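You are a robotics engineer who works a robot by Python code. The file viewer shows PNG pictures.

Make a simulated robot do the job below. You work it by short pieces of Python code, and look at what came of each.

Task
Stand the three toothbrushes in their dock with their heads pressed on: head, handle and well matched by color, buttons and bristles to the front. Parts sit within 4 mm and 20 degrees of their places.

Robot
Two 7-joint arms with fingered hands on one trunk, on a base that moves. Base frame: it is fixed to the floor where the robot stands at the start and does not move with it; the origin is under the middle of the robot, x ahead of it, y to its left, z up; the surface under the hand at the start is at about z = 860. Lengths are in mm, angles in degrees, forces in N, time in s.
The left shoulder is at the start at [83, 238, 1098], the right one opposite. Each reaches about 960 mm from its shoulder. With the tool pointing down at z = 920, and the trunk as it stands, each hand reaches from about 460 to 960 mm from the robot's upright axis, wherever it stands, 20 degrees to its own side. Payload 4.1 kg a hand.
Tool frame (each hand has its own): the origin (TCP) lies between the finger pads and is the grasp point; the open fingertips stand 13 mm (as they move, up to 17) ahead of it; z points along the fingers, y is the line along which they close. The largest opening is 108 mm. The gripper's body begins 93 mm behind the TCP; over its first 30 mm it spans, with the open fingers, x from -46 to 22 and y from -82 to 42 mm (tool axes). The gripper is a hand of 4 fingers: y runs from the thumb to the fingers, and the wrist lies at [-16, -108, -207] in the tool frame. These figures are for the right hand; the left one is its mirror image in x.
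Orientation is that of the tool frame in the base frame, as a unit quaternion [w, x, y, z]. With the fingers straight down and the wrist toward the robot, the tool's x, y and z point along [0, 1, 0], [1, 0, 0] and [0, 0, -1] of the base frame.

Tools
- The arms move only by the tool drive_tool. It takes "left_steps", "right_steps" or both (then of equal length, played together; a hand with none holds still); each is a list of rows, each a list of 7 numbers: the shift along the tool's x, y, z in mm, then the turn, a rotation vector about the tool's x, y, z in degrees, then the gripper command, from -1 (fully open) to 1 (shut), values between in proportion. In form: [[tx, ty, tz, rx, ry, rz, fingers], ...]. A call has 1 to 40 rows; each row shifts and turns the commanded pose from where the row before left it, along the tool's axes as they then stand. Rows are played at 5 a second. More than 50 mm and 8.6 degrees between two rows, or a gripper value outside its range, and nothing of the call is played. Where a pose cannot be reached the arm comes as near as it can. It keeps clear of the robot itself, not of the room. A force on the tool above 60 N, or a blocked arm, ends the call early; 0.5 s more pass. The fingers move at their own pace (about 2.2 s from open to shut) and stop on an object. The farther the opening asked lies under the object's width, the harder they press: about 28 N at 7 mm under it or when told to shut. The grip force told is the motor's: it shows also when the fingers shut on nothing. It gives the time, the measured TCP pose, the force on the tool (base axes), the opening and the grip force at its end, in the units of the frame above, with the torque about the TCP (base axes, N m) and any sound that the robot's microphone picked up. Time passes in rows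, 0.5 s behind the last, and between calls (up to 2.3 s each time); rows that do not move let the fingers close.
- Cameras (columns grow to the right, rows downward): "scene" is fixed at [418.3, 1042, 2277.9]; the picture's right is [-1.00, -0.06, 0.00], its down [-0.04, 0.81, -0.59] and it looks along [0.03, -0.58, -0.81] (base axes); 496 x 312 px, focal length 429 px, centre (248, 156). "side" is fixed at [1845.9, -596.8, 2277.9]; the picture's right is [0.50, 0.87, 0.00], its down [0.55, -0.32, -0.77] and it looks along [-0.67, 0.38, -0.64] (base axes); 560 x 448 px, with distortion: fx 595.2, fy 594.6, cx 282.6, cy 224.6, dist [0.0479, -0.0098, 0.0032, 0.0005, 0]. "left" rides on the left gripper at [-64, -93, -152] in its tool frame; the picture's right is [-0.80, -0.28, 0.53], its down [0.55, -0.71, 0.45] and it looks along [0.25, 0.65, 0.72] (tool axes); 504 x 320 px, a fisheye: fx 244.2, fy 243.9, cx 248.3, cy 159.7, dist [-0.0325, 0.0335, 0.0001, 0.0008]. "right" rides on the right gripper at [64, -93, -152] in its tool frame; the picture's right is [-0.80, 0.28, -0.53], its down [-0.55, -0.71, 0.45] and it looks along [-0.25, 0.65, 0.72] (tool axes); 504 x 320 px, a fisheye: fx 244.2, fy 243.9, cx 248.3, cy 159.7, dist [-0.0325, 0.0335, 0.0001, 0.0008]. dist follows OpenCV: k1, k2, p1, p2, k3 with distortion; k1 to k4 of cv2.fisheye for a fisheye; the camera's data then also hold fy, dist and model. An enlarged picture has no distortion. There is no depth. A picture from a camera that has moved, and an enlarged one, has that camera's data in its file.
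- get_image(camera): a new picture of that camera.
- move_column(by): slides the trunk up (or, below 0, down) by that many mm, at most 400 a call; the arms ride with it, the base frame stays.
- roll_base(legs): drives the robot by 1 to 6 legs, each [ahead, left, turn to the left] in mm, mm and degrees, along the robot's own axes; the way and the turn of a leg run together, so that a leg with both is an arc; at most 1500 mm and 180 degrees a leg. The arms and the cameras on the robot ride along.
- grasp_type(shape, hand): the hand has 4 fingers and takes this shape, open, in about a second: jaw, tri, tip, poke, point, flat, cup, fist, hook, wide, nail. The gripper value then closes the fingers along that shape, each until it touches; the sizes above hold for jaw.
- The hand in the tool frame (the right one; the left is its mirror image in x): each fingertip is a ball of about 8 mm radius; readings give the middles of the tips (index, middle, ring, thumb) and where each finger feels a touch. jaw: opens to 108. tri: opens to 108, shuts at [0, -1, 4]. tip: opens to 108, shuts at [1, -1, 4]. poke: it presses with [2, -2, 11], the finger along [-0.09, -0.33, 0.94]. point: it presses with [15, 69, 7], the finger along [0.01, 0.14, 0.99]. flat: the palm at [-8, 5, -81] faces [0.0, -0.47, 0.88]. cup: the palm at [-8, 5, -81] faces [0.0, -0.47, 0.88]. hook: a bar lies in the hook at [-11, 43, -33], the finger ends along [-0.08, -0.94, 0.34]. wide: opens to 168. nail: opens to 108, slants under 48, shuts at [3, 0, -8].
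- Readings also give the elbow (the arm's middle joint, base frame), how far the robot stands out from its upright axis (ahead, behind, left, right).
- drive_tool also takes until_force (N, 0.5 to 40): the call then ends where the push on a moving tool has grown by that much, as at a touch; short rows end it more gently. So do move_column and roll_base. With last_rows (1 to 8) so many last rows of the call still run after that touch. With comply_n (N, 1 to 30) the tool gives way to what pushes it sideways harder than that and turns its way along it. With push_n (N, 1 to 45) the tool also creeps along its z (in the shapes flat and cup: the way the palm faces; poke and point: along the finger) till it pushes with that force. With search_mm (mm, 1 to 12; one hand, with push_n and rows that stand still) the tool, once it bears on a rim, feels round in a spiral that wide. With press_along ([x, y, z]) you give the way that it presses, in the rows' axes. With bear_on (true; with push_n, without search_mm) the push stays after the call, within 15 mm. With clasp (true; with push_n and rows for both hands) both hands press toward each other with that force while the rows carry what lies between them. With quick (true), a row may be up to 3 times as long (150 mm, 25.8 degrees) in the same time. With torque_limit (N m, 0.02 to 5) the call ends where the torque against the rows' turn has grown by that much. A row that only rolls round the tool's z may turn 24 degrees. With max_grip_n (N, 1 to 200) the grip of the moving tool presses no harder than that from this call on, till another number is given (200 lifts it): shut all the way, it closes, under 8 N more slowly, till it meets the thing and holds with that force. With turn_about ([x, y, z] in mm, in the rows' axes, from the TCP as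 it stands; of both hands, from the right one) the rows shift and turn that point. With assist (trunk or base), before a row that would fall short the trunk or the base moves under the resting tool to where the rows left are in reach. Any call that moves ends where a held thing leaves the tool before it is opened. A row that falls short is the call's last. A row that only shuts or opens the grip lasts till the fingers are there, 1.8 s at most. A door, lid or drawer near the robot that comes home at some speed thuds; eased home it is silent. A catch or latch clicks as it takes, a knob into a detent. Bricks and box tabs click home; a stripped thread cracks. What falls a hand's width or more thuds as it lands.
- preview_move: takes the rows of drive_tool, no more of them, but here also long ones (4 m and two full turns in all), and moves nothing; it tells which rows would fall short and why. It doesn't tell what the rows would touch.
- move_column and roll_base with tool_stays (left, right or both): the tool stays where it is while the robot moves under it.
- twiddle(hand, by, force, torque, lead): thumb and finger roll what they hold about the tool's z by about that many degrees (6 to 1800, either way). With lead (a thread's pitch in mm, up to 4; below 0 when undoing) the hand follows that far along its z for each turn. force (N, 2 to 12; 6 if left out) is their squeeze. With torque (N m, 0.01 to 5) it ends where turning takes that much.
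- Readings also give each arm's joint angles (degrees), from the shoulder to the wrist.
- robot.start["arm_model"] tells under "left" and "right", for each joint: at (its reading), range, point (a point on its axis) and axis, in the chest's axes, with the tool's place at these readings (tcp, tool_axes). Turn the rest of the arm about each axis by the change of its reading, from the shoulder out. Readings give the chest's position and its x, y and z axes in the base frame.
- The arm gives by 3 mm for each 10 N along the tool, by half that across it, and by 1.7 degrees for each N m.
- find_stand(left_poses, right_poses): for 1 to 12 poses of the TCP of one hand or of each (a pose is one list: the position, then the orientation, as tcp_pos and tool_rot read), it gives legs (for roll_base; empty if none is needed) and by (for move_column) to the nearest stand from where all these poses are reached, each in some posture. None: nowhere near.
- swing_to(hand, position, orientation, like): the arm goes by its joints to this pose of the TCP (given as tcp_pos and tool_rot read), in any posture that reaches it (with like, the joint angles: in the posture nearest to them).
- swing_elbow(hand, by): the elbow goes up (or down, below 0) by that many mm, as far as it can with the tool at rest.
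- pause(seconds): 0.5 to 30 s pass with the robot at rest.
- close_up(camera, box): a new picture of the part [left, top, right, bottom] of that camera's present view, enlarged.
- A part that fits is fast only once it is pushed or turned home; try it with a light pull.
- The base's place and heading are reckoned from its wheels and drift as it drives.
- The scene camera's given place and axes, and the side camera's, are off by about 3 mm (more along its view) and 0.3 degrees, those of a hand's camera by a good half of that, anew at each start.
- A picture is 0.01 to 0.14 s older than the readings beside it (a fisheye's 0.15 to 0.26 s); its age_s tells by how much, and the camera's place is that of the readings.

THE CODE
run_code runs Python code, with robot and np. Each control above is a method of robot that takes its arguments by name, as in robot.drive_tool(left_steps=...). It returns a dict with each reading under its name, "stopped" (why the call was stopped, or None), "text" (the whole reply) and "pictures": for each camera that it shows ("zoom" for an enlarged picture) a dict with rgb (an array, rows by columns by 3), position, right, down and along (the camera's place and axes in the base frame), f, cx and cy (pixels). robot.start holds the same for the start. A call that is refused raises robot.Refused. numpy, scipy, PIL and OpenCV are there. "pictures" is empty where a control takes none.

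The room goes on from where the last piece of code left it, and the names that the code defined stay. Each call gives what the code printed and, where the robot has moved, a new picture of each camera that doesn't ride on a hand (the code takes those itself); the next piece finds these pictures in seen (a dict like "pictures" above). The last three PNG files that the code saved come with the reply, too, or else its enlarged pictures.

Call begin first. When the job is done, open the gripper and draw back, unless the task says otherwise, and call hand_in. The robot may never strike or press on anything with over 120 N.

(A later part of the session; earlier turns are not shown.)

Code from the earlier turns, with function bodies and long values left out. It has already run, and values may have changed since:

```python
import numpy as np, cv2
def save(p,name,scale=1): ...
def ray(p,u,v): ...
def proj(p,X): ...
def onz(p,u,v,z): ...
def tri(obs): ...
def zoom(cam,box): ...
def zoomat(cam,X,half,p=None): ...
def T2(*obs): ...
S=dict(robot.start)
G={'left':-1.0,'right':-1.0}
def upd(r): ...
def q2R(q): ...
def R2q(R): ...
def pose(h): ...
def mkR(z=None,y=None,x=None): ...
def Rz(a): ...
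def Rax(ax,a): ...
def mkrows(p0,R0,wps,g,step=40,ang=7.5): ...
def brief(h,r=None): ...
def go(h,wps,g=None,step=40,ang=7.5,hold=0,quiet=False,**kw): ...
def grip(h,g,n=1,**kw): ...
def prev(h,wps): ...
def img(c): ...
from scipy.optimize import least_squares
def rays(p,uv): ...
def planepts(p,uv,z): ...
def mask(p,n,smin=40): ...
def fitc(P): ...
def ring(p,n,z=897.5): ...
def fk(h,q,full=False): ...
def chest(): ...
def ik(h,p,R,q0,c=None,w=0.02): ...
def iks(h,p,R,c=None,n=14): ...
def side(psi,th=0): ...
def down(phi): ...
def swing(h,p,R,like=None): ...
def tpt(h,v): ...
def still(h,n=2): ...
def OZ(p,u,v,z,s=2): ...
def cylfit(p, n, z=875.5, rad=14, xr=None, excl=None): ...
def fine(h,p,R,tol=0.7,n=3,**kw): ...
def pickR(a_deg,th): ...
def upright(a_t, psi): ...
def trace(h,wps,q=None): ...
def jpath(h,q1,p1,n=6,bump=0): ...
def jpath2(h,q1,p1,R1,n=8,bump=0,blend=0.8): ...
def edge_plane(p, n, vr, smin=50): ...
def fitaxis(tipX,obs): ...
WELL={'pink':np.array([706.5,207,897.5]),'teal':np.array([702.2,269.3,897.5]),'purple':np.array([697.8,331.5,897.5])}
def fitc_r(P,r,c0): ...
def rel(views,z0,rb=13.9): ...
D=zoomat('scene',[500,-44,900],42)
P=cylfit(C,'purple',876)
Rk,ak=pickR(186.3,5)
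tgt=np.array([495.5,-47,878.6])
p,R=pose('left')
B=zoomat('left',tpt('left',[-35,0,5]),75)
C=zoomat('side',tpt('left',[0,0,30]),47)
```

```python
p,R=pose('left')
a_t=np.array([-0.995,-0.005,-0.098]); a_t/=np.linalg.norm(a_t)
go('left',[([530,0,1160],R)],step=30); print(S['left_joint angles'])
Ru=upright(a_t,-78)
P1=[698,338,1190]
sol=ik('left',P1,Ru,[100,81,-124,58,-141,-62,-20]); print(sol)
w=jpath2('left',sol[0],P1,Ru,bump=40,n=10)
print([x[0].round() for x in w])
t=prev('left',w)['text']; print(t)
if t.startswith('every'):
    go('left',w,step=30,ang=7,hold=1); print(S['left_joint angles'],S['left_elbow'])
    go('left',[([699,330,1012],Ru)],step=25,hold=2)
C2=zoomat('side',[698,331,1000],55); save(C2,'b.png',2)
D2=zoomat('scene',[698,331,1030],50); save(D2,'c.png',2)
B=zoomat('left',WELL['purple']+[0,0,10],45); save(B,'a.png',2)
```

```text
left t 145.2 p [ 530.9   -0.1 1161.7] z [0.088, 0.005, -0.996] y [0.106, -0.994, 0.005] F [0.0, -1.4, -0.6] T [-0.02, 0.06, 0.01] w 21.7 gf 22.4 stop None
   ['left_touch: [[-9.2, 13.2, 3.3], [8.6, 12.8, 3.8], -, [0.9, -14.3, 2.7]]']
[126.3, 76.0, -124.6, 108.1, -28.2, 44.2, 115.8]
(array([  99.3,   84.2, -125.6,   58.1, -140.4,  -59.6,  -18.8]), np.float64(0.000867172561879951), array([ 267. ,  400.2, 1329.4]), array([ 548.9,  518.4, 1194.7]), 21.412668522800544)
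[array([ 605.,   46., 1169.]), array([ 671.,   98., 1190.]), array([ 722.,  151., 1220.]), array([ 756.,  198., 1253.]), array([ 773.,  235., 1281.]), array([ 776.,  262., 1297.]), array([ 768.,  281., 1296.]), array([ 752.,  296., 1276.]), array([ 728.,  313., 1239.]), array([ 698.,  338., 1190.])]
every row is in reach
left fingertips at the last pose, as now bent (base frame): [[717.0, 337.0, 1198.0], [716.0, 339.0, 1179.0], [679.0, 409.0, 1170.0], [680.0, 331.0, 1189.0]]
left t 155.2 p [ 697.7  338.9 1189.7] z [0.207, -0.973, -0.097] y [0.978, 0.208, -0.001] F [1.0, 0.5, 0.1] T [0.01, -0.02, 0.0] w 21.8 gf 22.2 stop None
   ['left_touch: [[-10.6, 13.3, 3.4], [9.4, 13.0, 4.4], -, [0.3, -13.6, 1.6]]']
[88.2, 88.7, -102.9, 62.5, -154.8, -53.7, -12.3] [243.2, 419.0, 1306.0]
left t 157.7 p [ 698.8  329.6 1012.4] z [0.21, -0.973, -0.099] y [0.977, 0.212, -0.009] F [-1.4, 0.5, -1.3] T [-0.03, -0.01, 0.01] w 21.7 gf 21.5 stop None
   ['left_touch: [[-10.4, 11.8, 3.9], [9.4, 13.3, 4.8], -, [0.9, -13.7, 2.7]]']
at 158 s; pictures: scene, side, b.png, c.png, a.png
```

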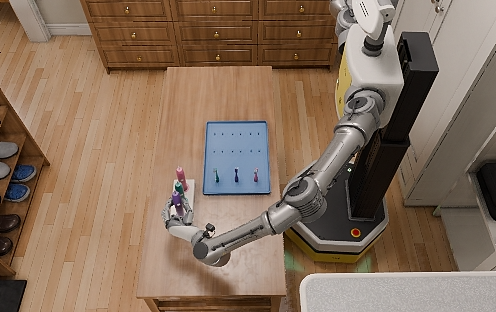

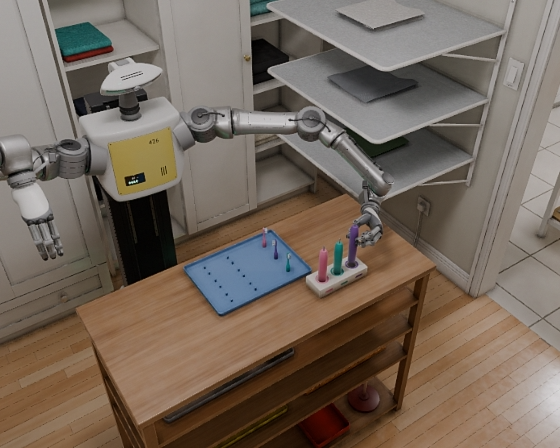

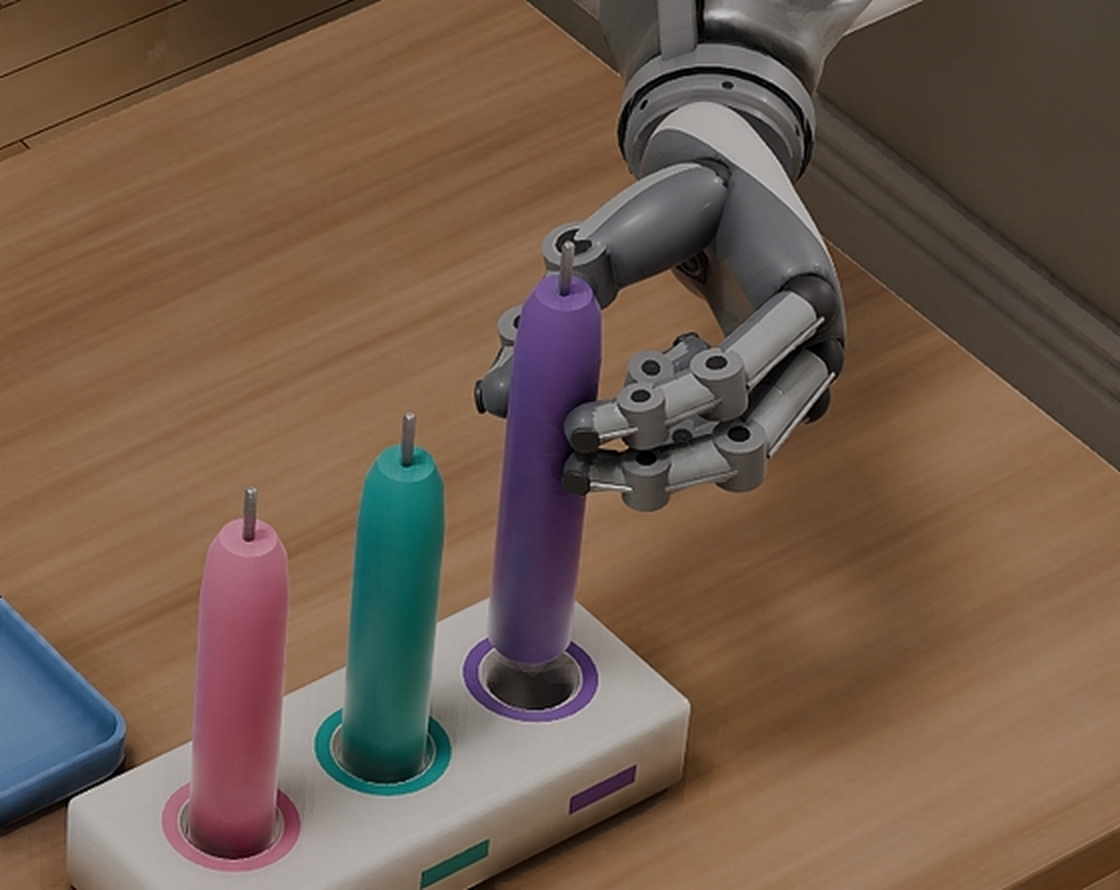

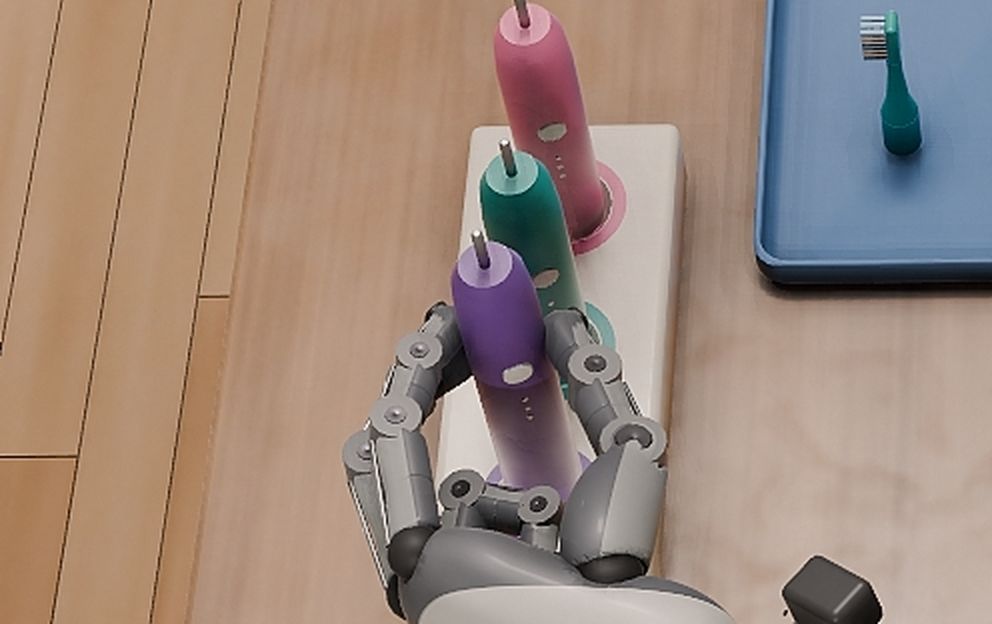

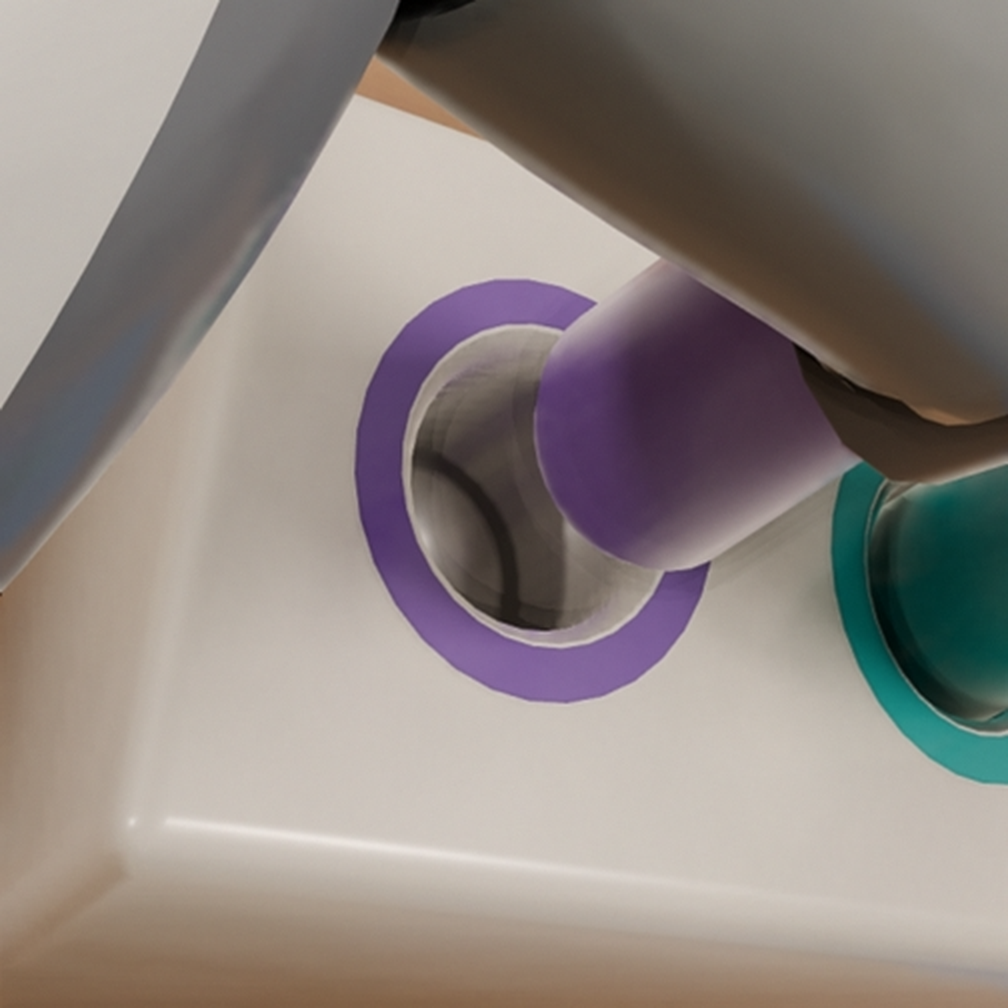

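```python
x,cs=rel([(C2,[(463,673),(483,708),(531,721),(580,707),(598,677),(484,642),(585,650)],[(488,638),(503,657),(530,664),(555,658),(569,644)]),
     (B,[(355,475),(400,605),(555,702),(665,655),(709,565),(510,279),(405,330)],[(537,420),(553,497),(605,552),(668,571),(552,352)])],915)
tip=T2((C2,568,245),(D2,477,235)); print(tip)
foot=WELL['purple']+[x[0],x[1],x[2]-897.5]
aw=tip[0]-foot; print(np.linalg.norm(aw)); aw/=np.linalg.norm(aw); print(np.round(aw,3).tolist())
p,R=pose('left'); a_t=R.T@aw; base_t=R.T@(foot-p); print(np.round(a_t,3).tolist(),base_t)
Ru=upright(a_t,-78); tg=WELL['purple']+[0,0,4.5]-Ru@base_t; print(tg)
if abs(x[2]-915)<6 and np.linalg.norm(tg[:2]-p[:2])<8: fine('left',tg,Ru,tol=0.8,step=10)
C=zoomat('side',WELL['purple']+[0,0,20],24); save(C,'b.png',2)
B=zoomat('left',WELL['purple']+[0,0,10],45); save(B,'a.png',2)
```

```text
ring [696.3 329.3] 22.2 0.63
ring [701.2 326.4] 22.4 0.11
foot offset [ -2.5  -0.7 914.1] [-0.4  0.2  0.1 -0.2 -0.  -0.2  0.3 -0.  -0.1 -0.2]
(array([ 695.6,  330. , 1080.9]), [2.0, 2.0])
166.73988679898335
[0.002, -0.005, 1.0]
[-0.996, -0.009, -0.094] [98.  -2.2  7.8]
[ 701.1  330.8 1000.3]
left t 160.6 p [ 701.9  331.3 1000.3] z [0.199, -0.976, -0.091] y [0.98, 0.201, -0.014] F [0.2, -0.6, -1.5] T [-0.05, 0.02, -0.02] w 21.9 gf 23.1 stop None
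at 161 s; pictures: scene, side, b.png, a.png
```

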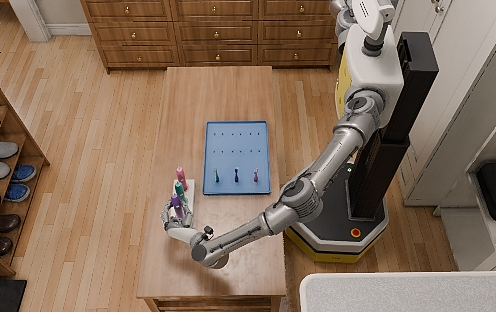

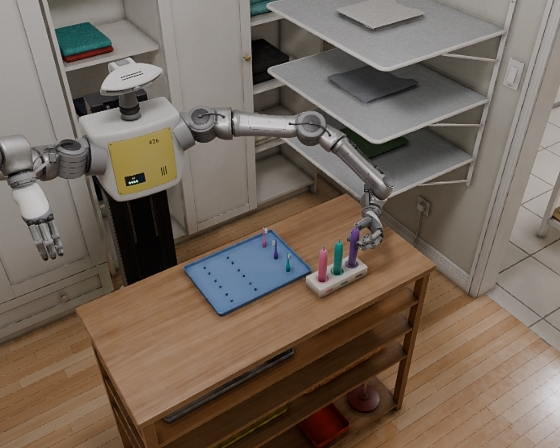

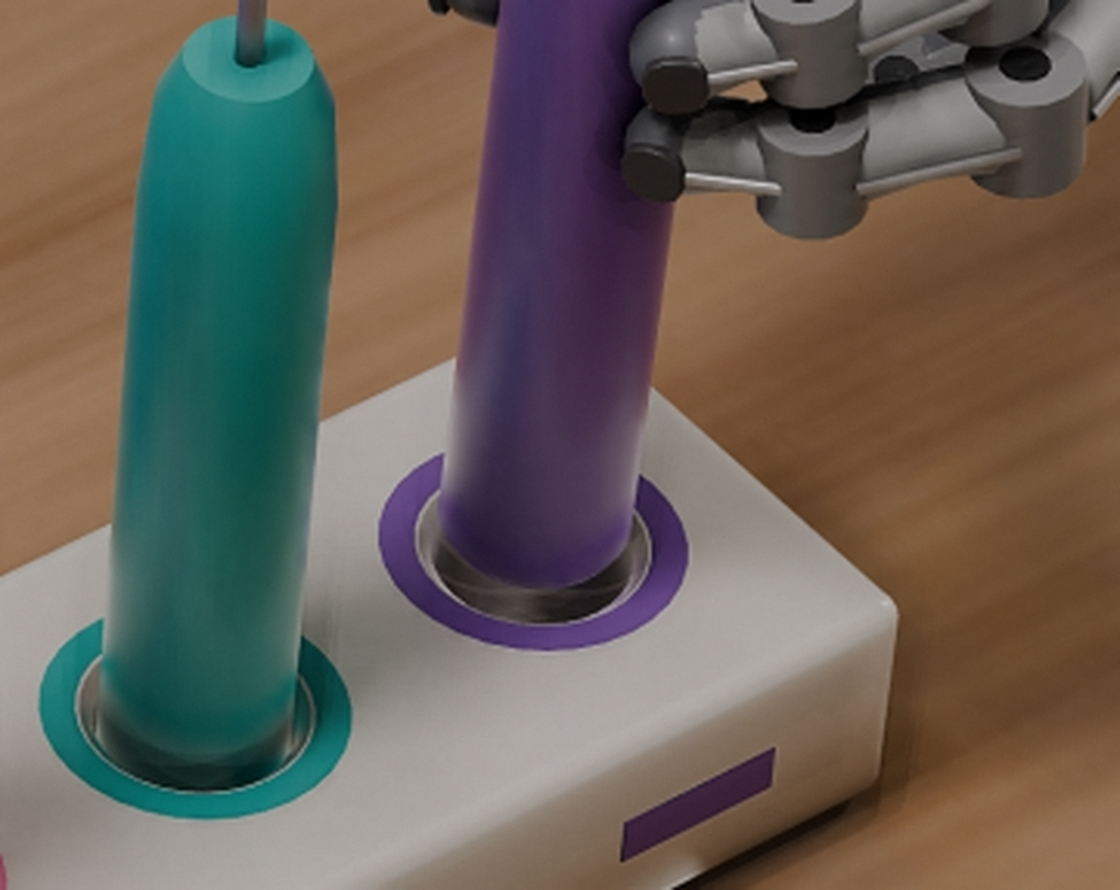

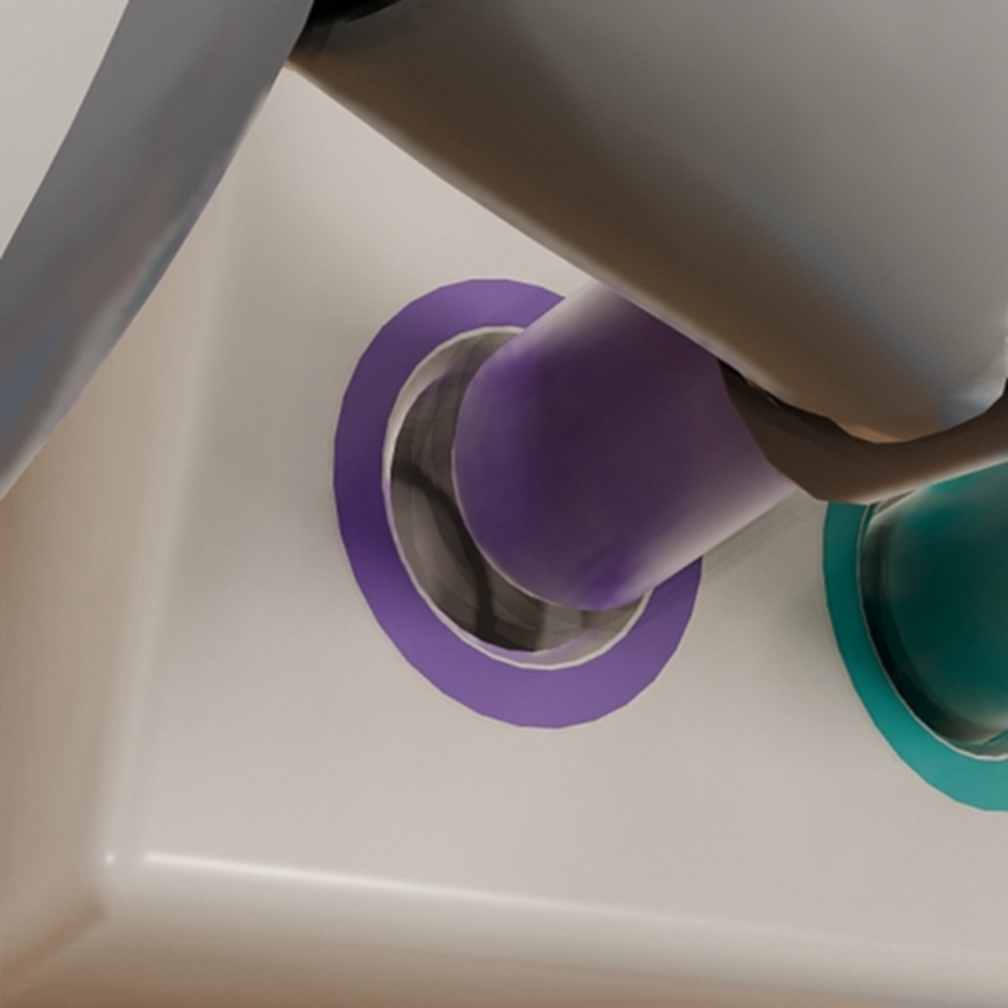

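```python
p,R=pose('left')
r=go('left',[(p+[-0.4,-0.3,-5],R),(p+[-0.4,-0.3,-36],R)],step=3,until_force=4)
p1,R=pose('left'); print('sunk',p[2]-p1[2])
if p[2]-p1[2]>26:
    grip('left',0.1,n=1); still('left',2)
    p,R=pose('left')
    go('left',[(p-42*R[:,2],R)],step=12,quiet=True)
    go('left',[(p-45*R[:,2]+[0,0,150],R)],step=25,hold=1)
C=zoomat('side',WELL['teal']+[0,0,75],45); save(C,'b.png',2)
D=zoomat('scene',WELL['teal']+[0,0,70],50); save(D,'c.png',2)
for phi in (60,30,0,-30,-50):
  print(phi)
  for r in iks('left',[702,270,1000],down(phi),n=14)[:3]: print('   ',r[0],r[2],r[3],round(r[4]))
```

```text
left t 163.8 p [699.4 329.3 971.1] z [0.199, -0.976, -0.089] y [0.98, 0.201, -0.014] F [-0.4, 0.1, 1.1] T [0.01, 0.02, 0.02] w 21.9 gf 22.9 stop stopped in row 13 (left hand): the force on the tool changed by as much as was asked; the commanded pose now lies on the row's line, as far along as the tool got
   ['left_touch: [[-10.0, 12.2, 4.0], [8.5, 13.8, 4.3], -, [1.3, -14.1, 2.8]]']
sunk 29.199999999999932
left t 165.4 p [700.2 330.1 970.3] z [0.199, -0.976, -0.091] y [0.98, 0.201, -0.014] F [-0.2, 0.3, 1.0] T [-0.01, 0.01, -0.01] w 49.2 gf 0.0 stop None
left t 169.2 p [ 691.8  373.6 1124.6] z [0.202, -0.976, -0.087] y [0.979, 0.203, -0.009] F [-0.5, 0.2, 0.6] T [0.0, -0.02, 0.01] w 49.4 gf 0.1 stop None
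60
    [  96.5   67.8 -103.3   78.8 -106.9   74.8  -85.3] [ 359.1  332.9 1319.5] [ 633.9  184.3 1207. ] 40
    [ 101.8   66.4 -112.6   78.5 -102.6   70.5  -84.2] [ 361.9  320.8 1339.5] [ 633.9  184.3 1207. ] 34
    [ 102.2   66.2 -113.3   78.5 -102.3   70.2  -84.1] [ 362.2  319.9 1340.9] [ 633.9  184.3 1207. ] 34
30
    [  90.5   76.1  -95.7   84.3 -107.7   58.3 -113.7] [ 317.8  374.8 1304.4] [ 600.3  229.9 1207. ] 51
    [  92.8   75.9  -99.3   84.2 -106.6   56.9 -113.2] [ 318.9  371.6 1311.9] [ 600.2  229.9 1207. ] 48
    [  67.9   74.3  -60.5   85.  -118.5   71.8 -120.1] [ 311.4  393.5 1226.9] [ 600.3  229.9 1207. ] 43
0
    [ 51.7  75.1 -48.5 102.8  62.1 -62.4  43.4] [ 276.9  414.6 1176.2] [ 593.8  286.2 1206.9] 41
    [103.5   2.6 116.7  81.5 -64.3 -69.6 -70.4] [ 463.1  -13.3 1268.4] [ 593.8  286.1 1206.9] 26
    [  80.8   80.6  -87.6   80.6  -89.2   43.5 -158.7] [ 290.4  400.2 1277.9] [ 593.8  286.1 1207. ] 13
-30
    [ 49.1  71.9 -37.7  93.4  84.6 -62.2  -1.7] [ 283.3  409.2 1158.7] [ 616.4  338.1 1206.9] 51
    [ 59.6  77.8 -55.9  93.9  91.9 -52.4  -1.3] [ 280.8  413.5 1210.4] [ 616.4  338.1 1206.9] 50
    [ 41.3  60.1 -17.3  92.6  73.5 -77.1  -4.7] [ 297.7  382.  1085.9] [ 616.4  338.1 1206.9] 38
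-50
    [ 48.7  64.1 -26.3  83.   92.5 -76.3 -29.3] [ 310.7  385.7 1128.3] [ 644.8  363.3 1206.9] 39
    [ 49.   59.4 -20.7  57.6 -88.9  81.2 127.1] [ 326.9  368.7 1112.3] [ 644.9  363.3 1207. ] 34
    [ 46.3  59.6 -18.4  82.8  86.9 -81.9 -29.4] [ 317.2  373.5 1102.8] [ 644.8  363.3 1206.9] 33
at 169 s; pictures: scene, side, b.png, c.png
```

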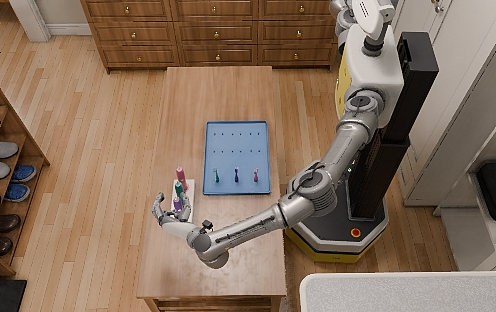

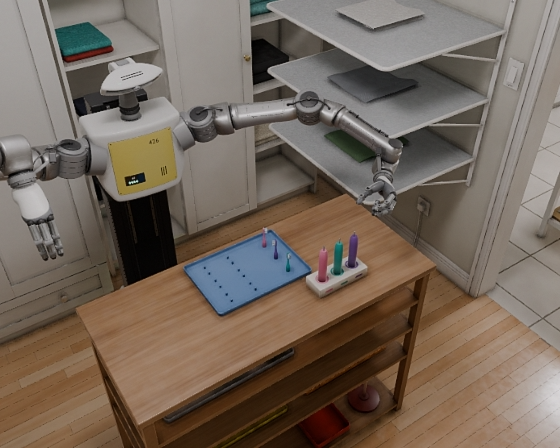

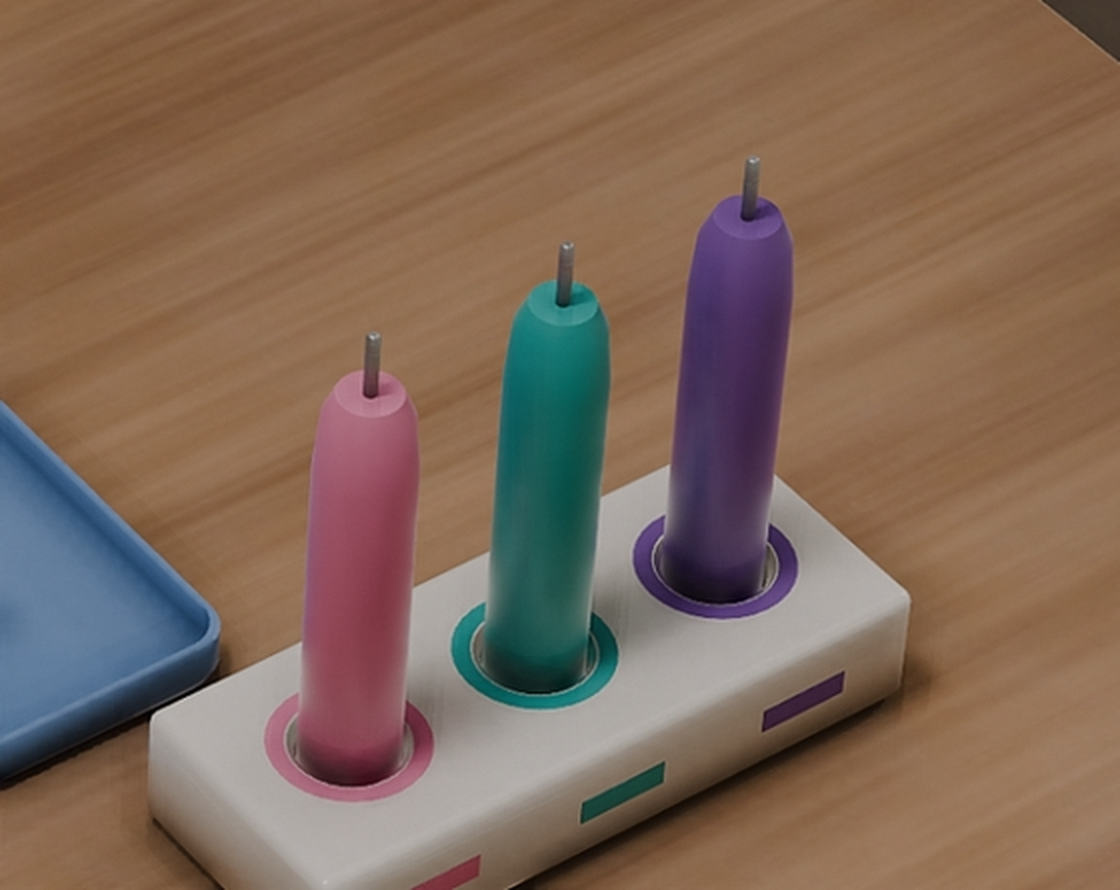

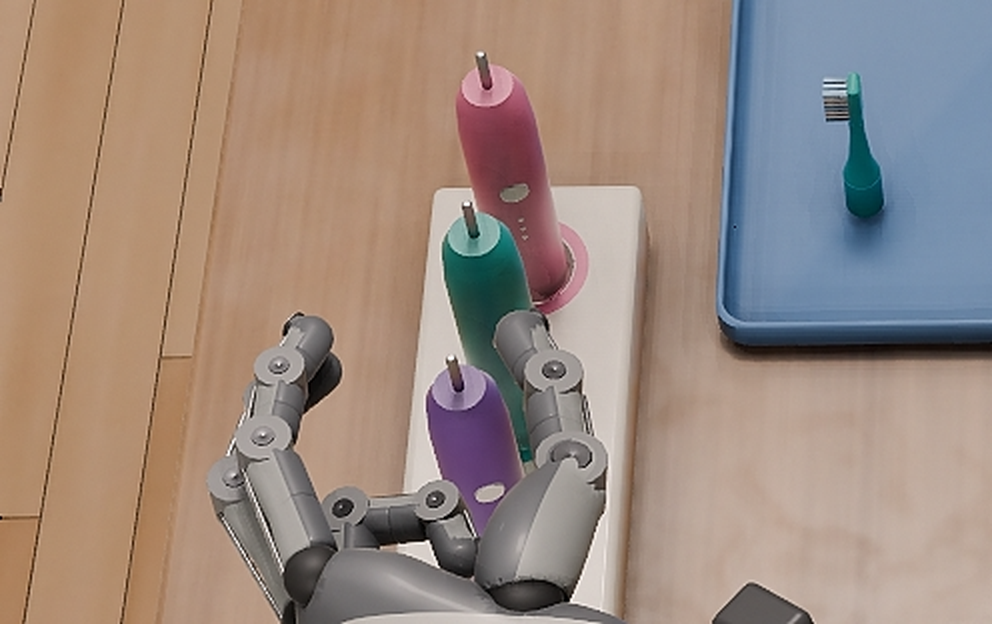

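```python
TIP={}
for n,c_,d_ in (('pink',(373,336),(481,56)),('teal',(567,246),(467,205)),('purple',(752,160),(451,359))):
    TIP[n]=T2((C,*c_),(D,*d_))[0]; print(n,TIP[n])
def heading(cam,btn,tipuv,ztip=1040.5,zb=972.0):
    ax=OZ(cam,*tipuv,ztip); o,d=ray(cam,btn[0]/2,btn[1]/2)
    # nearest crossing of the ray with the cylinder r=14.5 about the axis
    a=d[:2]@d[:2]; b=2*d[:2]@(o[:2]-ax[:2]); c=(o[:2]-ax[:2])@(o[:2]-ax[:2])-14.5**2
    t=(-b-np.sqrt(max(b*b-4*a*c,0)))/(2*a); X=o+t*d
    return round(float(np.degrees(np.arctan2(*(X-ax)[1::-1]))),1), round(X[2],1)
print('pink',heading(D,(514,192),(481,56)),'teal',heading(D2,(545,279),(504,144)),'purple',heading(D,(489,493),(451,359)))
p,R=pose('left')
go('left',[([660,330,1260],R)],step=30)
sol=ik('left',[640,270,1230],down(0),[60,78,-50,100,70,-70,45]); print(sol)
try: swing('left',[640,270,1230],down(0),sol[0])
except robot.Refused as e: print(e)
```

```text
pink [ 705.9  207.  1040.3]
teal [ 701.4  269.  1040.3]
purple [ 697.3  329.9 1040.4]
pink (111.1, np.float64(973.2)) teal (120.2, np.float64(971.5)) purple (114.0, np.float64(972.1))
left t 170.6 p [ 657.5  329.3 1261.4] z [0.203, -0.974, -0.096] y [0.979, 0.205, -0.007] F [0.5, 0.6, -0.7] T [0.06, -0.04, -0.02] w 49.4 gf 0.0 stop None
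(array([ 72.2,  85.3, -42.2, 105.8,  83. , -82.5,  39.3]), np.float64(0.0033215870291328766), array([ 252.7,  418.4, 1285.6]), array([ 531.8,  286.2, 1436.9]), 32.53800658688196)
left t 176.2 p [ 640.2  270.4 1229.9] z [0.003, -0.006, -1.0] y [1.0, 0.003, 0.003] F [-0.9, 0.3, 0.1] T [-0.01, 0.02, -0.01] w 49.4 gf 0.0 stop None
  q [71.1, 85.1, -39.5, 106.4, 82.8, -83.9, 39.7] elbow [252.2, 422.5, 1279.4] chest [4.6, -154.0, 1189.5]
at 176 s; pictures: scene, side
```

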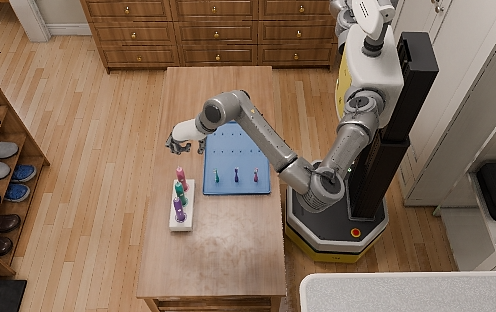

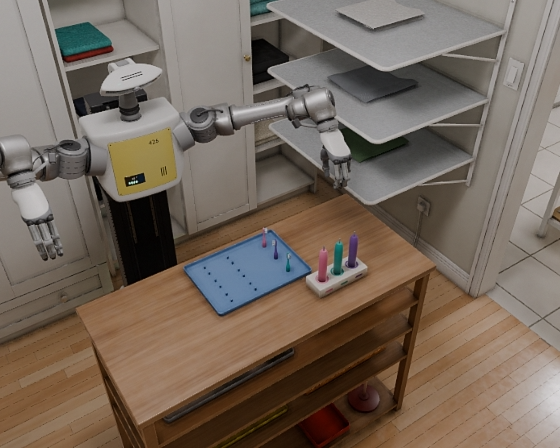

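```python
for n in TIP:
    P=TIP[n]*[1,1,0]+[0,0,999]
    print(n,prev('left',[(P+[0,0,80],down(32)),(P,down(32)),(P,down(-26))])['text'].split('\n')[0])
P=np.array([706.5,207,999.])
go('left',[(P+[0,0,70],down(32))],g=0.13,step=30,hold=2); print(S['left_joint angles'],S['left_elbow'])
B=zoomat('left',P+[0,0,35],60); save(B,'a.png',2)
C=zoomat('side',P+[0,0,40],45); save(C,'b.png',2)
D=zoomat('scene',P+[0,0,40],42); save(D,'c.png',2)
```

```text
pink every row is in reach
teal every row is in reach
purple every row is in reach
left t 178.3 p [ 705.7  205.5 1068.7] z [-0.001, 0.003, -1.0] y [0.851, 0.525, 0.001] F [-0.4, -0.6, 0.3] T [0.03, 0.02, -0.03] w 47.5 gf 0.0 stop None
[66.4, 67.1, -54.2, 107.4, 53.8, -92.9, 82.0] [342.9, 370.5, 1196.0]
at 178 s; pictures: scene, side, a.png, b.png, c.png
```

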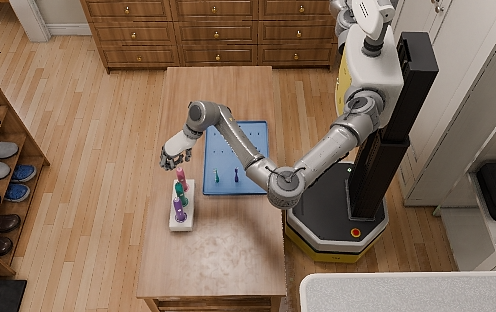

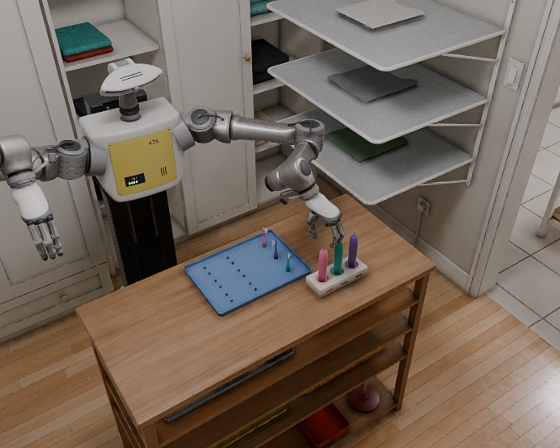

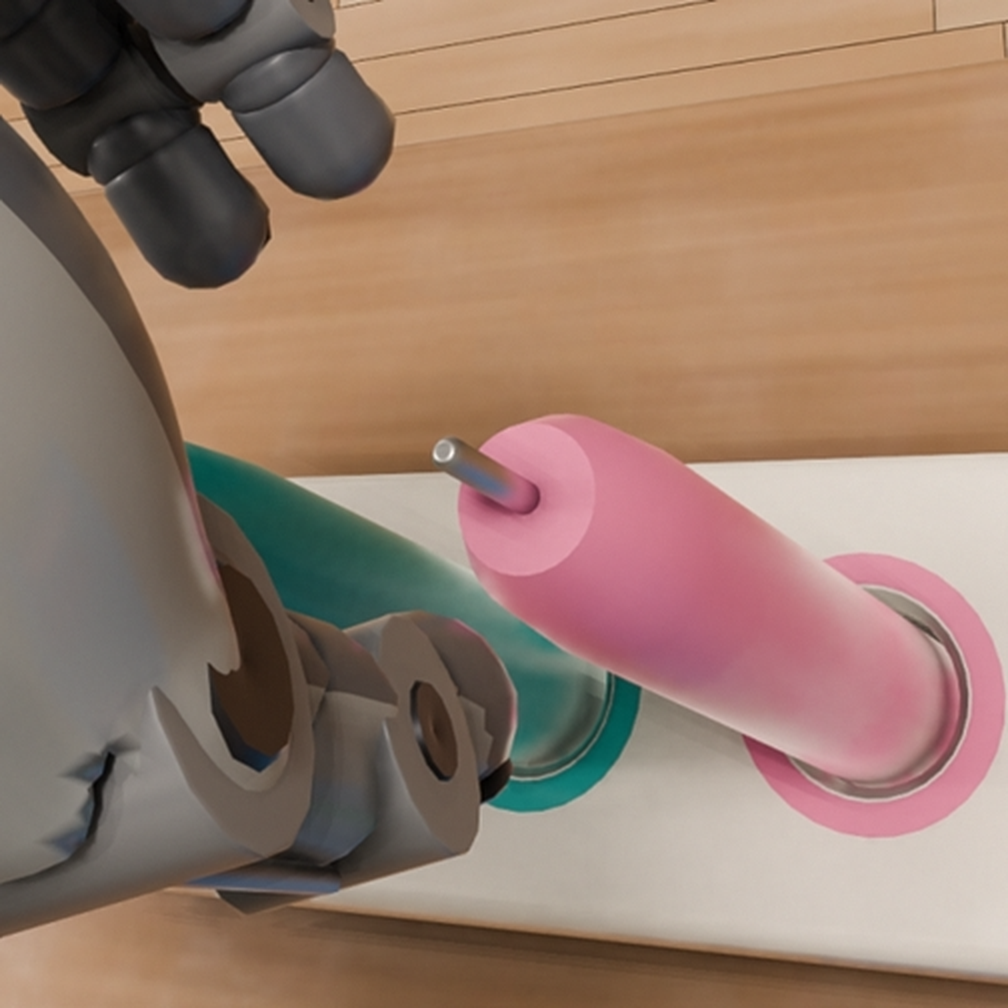

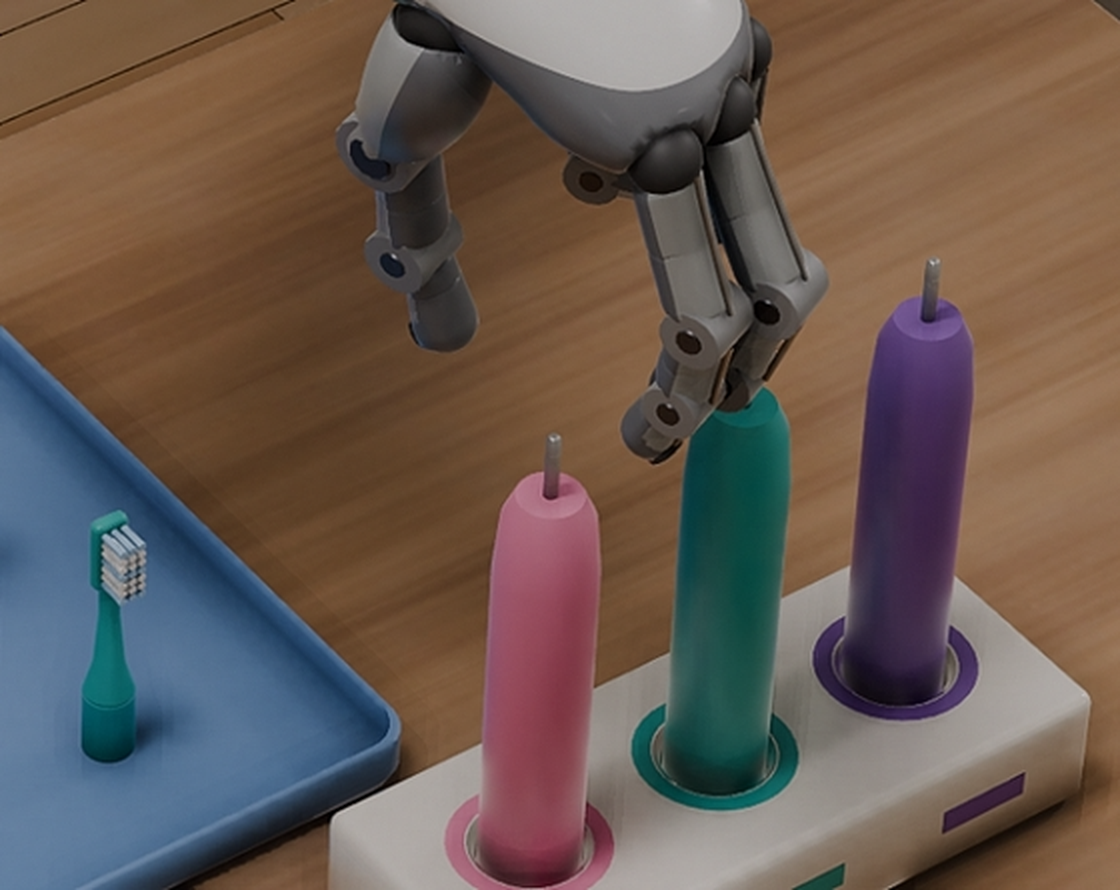

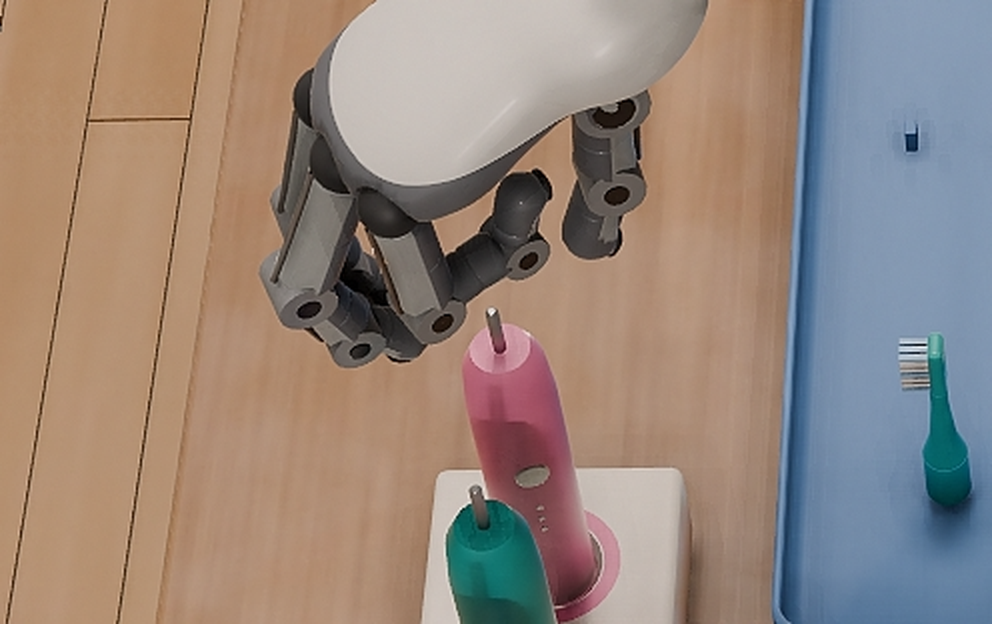

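```python
print(OZ(B,444,452,1040.3), OZ(B,526,496,1021.2))
P=np.array([707.5,206.5,1001.])
r=go('left',[(P+[0,0,45],down(31)),(P,down(31))],step=5,until_force=2.5,hold=1)
if not r['stopped']:
    r=grip('left',0.75,n=1,max_grip_n=9); r=still('left',4); brief('left'); print(S['left_fingertips'],S.get('left_touch'),S.get('left_mean force'))
B=zoomat('left',P+[0,0,0],70); save(B,'a.png',2)
C=zoomat('side',P+[0,0,-10],45); save(C,'b.png',2)
D=zoomat('scene',P+[0,0,0],42); save(D,'c.png',2)
```

```text
[ 707.2  208.6 1040.3] [ 707.3  208.  1021.2]
left t 181.6 p [ 704.8  208.4 1000.3] z [-0.003, 0.006, -1.0] y [0.856, 0.518, 0.001] F [0.1, 1.1, -0.8] T [0.02, -0.04, 0.03] w 47.5 gf 0.1 stop None
left t 183.1 p [ 704.8  208.3 1000.5] z [-0.002, 0.005, -1.0] y [0.856, 0.518, 0.002] F [0.2, -0.5, -0.1] T [-0.02, -0.01, 0.0] w 21.9 gf 6.6 stop None
left t 184.0 p [ 706.4  209.2 1002.2] z [-0.002, 0.005, -1.0] y [0.856, 0.518, 0.002] F [-0.5, -0.2, 0.0] T [0.01, -0.04, 0.0] w 19.6 gf 6.0 stop None
[[-10.1, 17.9, 4.7], [8.7, 13.7, 4.2], [27.6, -3.3, -69.9], [0.9, -19.9, 3.6]] [[-7.1, 13.2, 5.4], [4.8, 9.0, 4.4], None, [-2.0, -14.2, 2.6]] [0.07, 0.09, 0.29]
at 184 s; pictures: scene, side, a.png, b.png, c.png
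```

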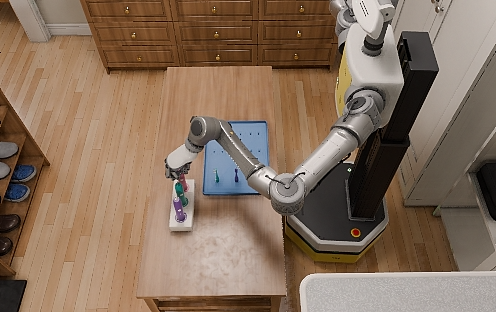

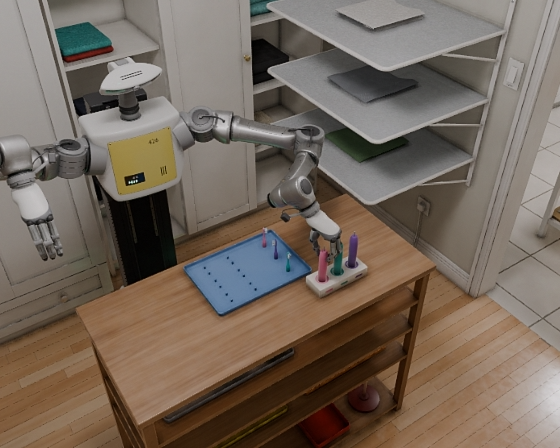

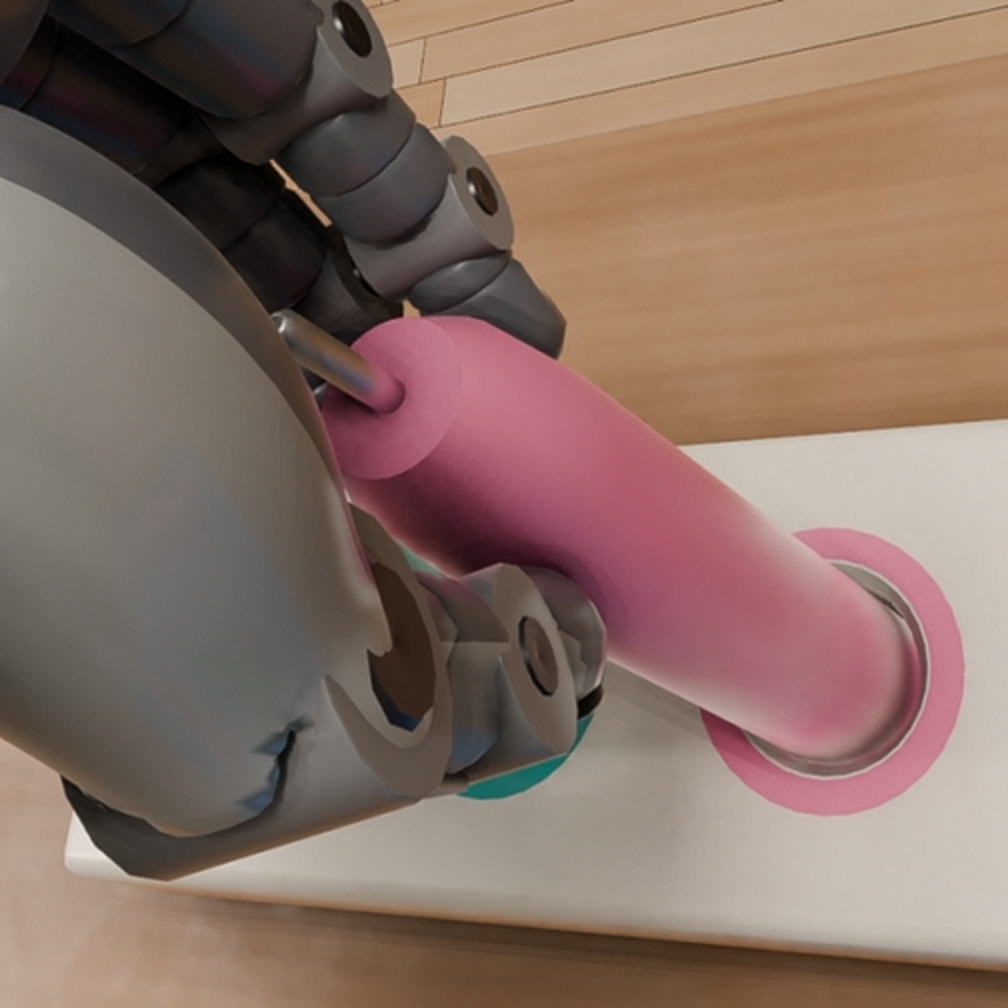

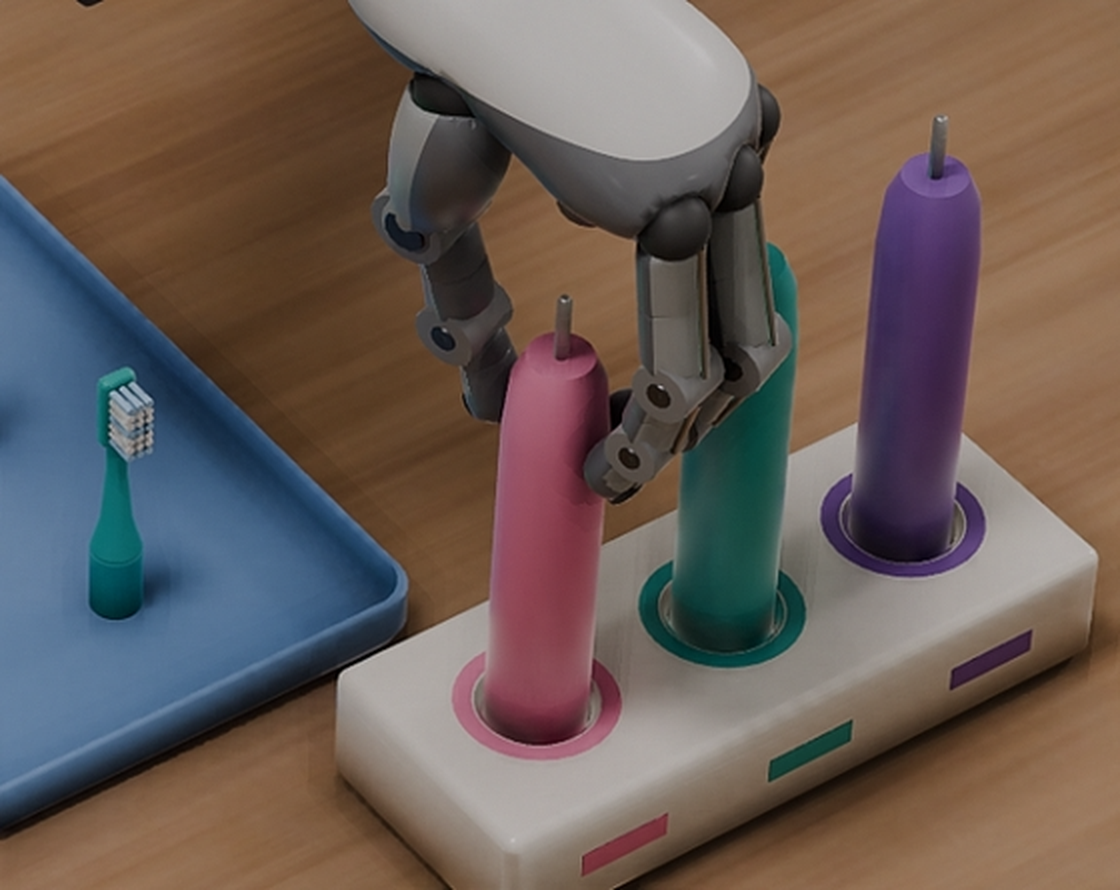

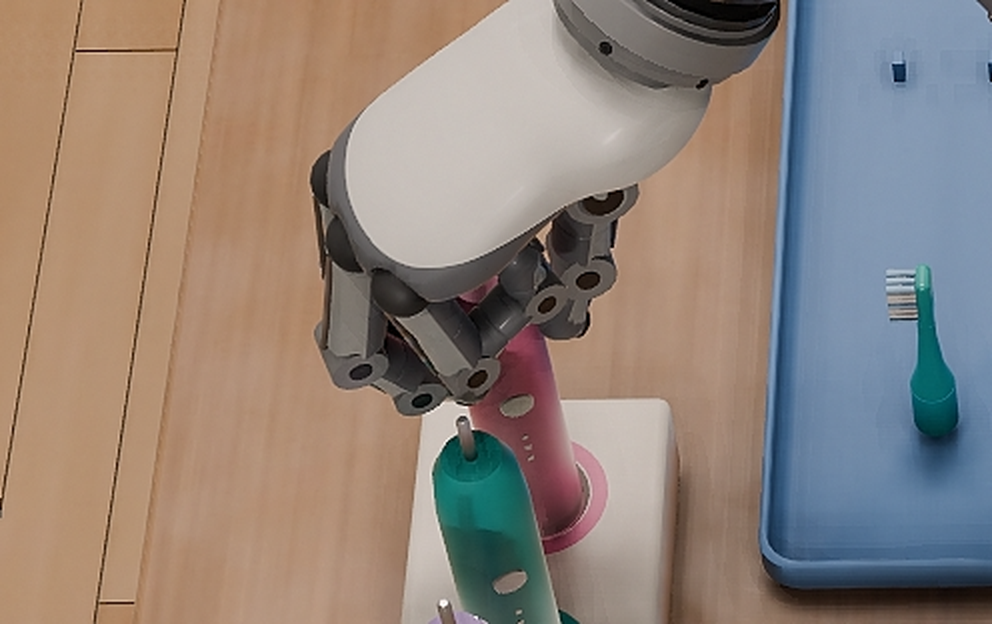

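```python
def axis_from_touch(h,r=13.6):
    T=[t for t in S.get(h+'_touch',[]) if t is not None]
    T=np.array(T)[:,:2]
    return least_squares(lambda c:np.linalg.norm(T-c,axis=1)-r,[-1,0]).x
def twist(h,deg,c,stepdeg=5.5,**kw):
    n=int(np.ceil(abs(deg)/stepdeg))
    r=upd(robot.drive_tool(**{h+'_steps':[[0,0,0,0,0,deg/n,G[h]]]*n+[[0,0,0,0,0,0,G[h]]]},turn_about=[float(c[0]),float(c[1]),0.0],**kw)); brief(h); return r
c=axis_from_touch('left'); print(c)
r=twist('left',54,c,torque_limit=0.3); print(S.get('left_touch'))
C=zoomat('side',P+[0,0,-10],45); save(C,'b.png',2)
D=zoomat('scene',P+[0,0,-20],42); save(D,'c.png',2)
```

```text
[-4.8 -0.6]
left t 186.7 p [ 711.2  208.4 1001.6] z [0.0, 0.007, -1.0] y [0.922, -0.388, -0.003] F [0.6, -0.8, -0.1] T [0.01, -0.01, -0.01] w 21.2 gf 6.6 stop None
[[-7.2, 13.4, 3.6], [6.3, 7.5, 2.8], None, [-2.1, -12.7, 3.7]]
at 187 s; pictures: scene, side, b.png, c.png
```

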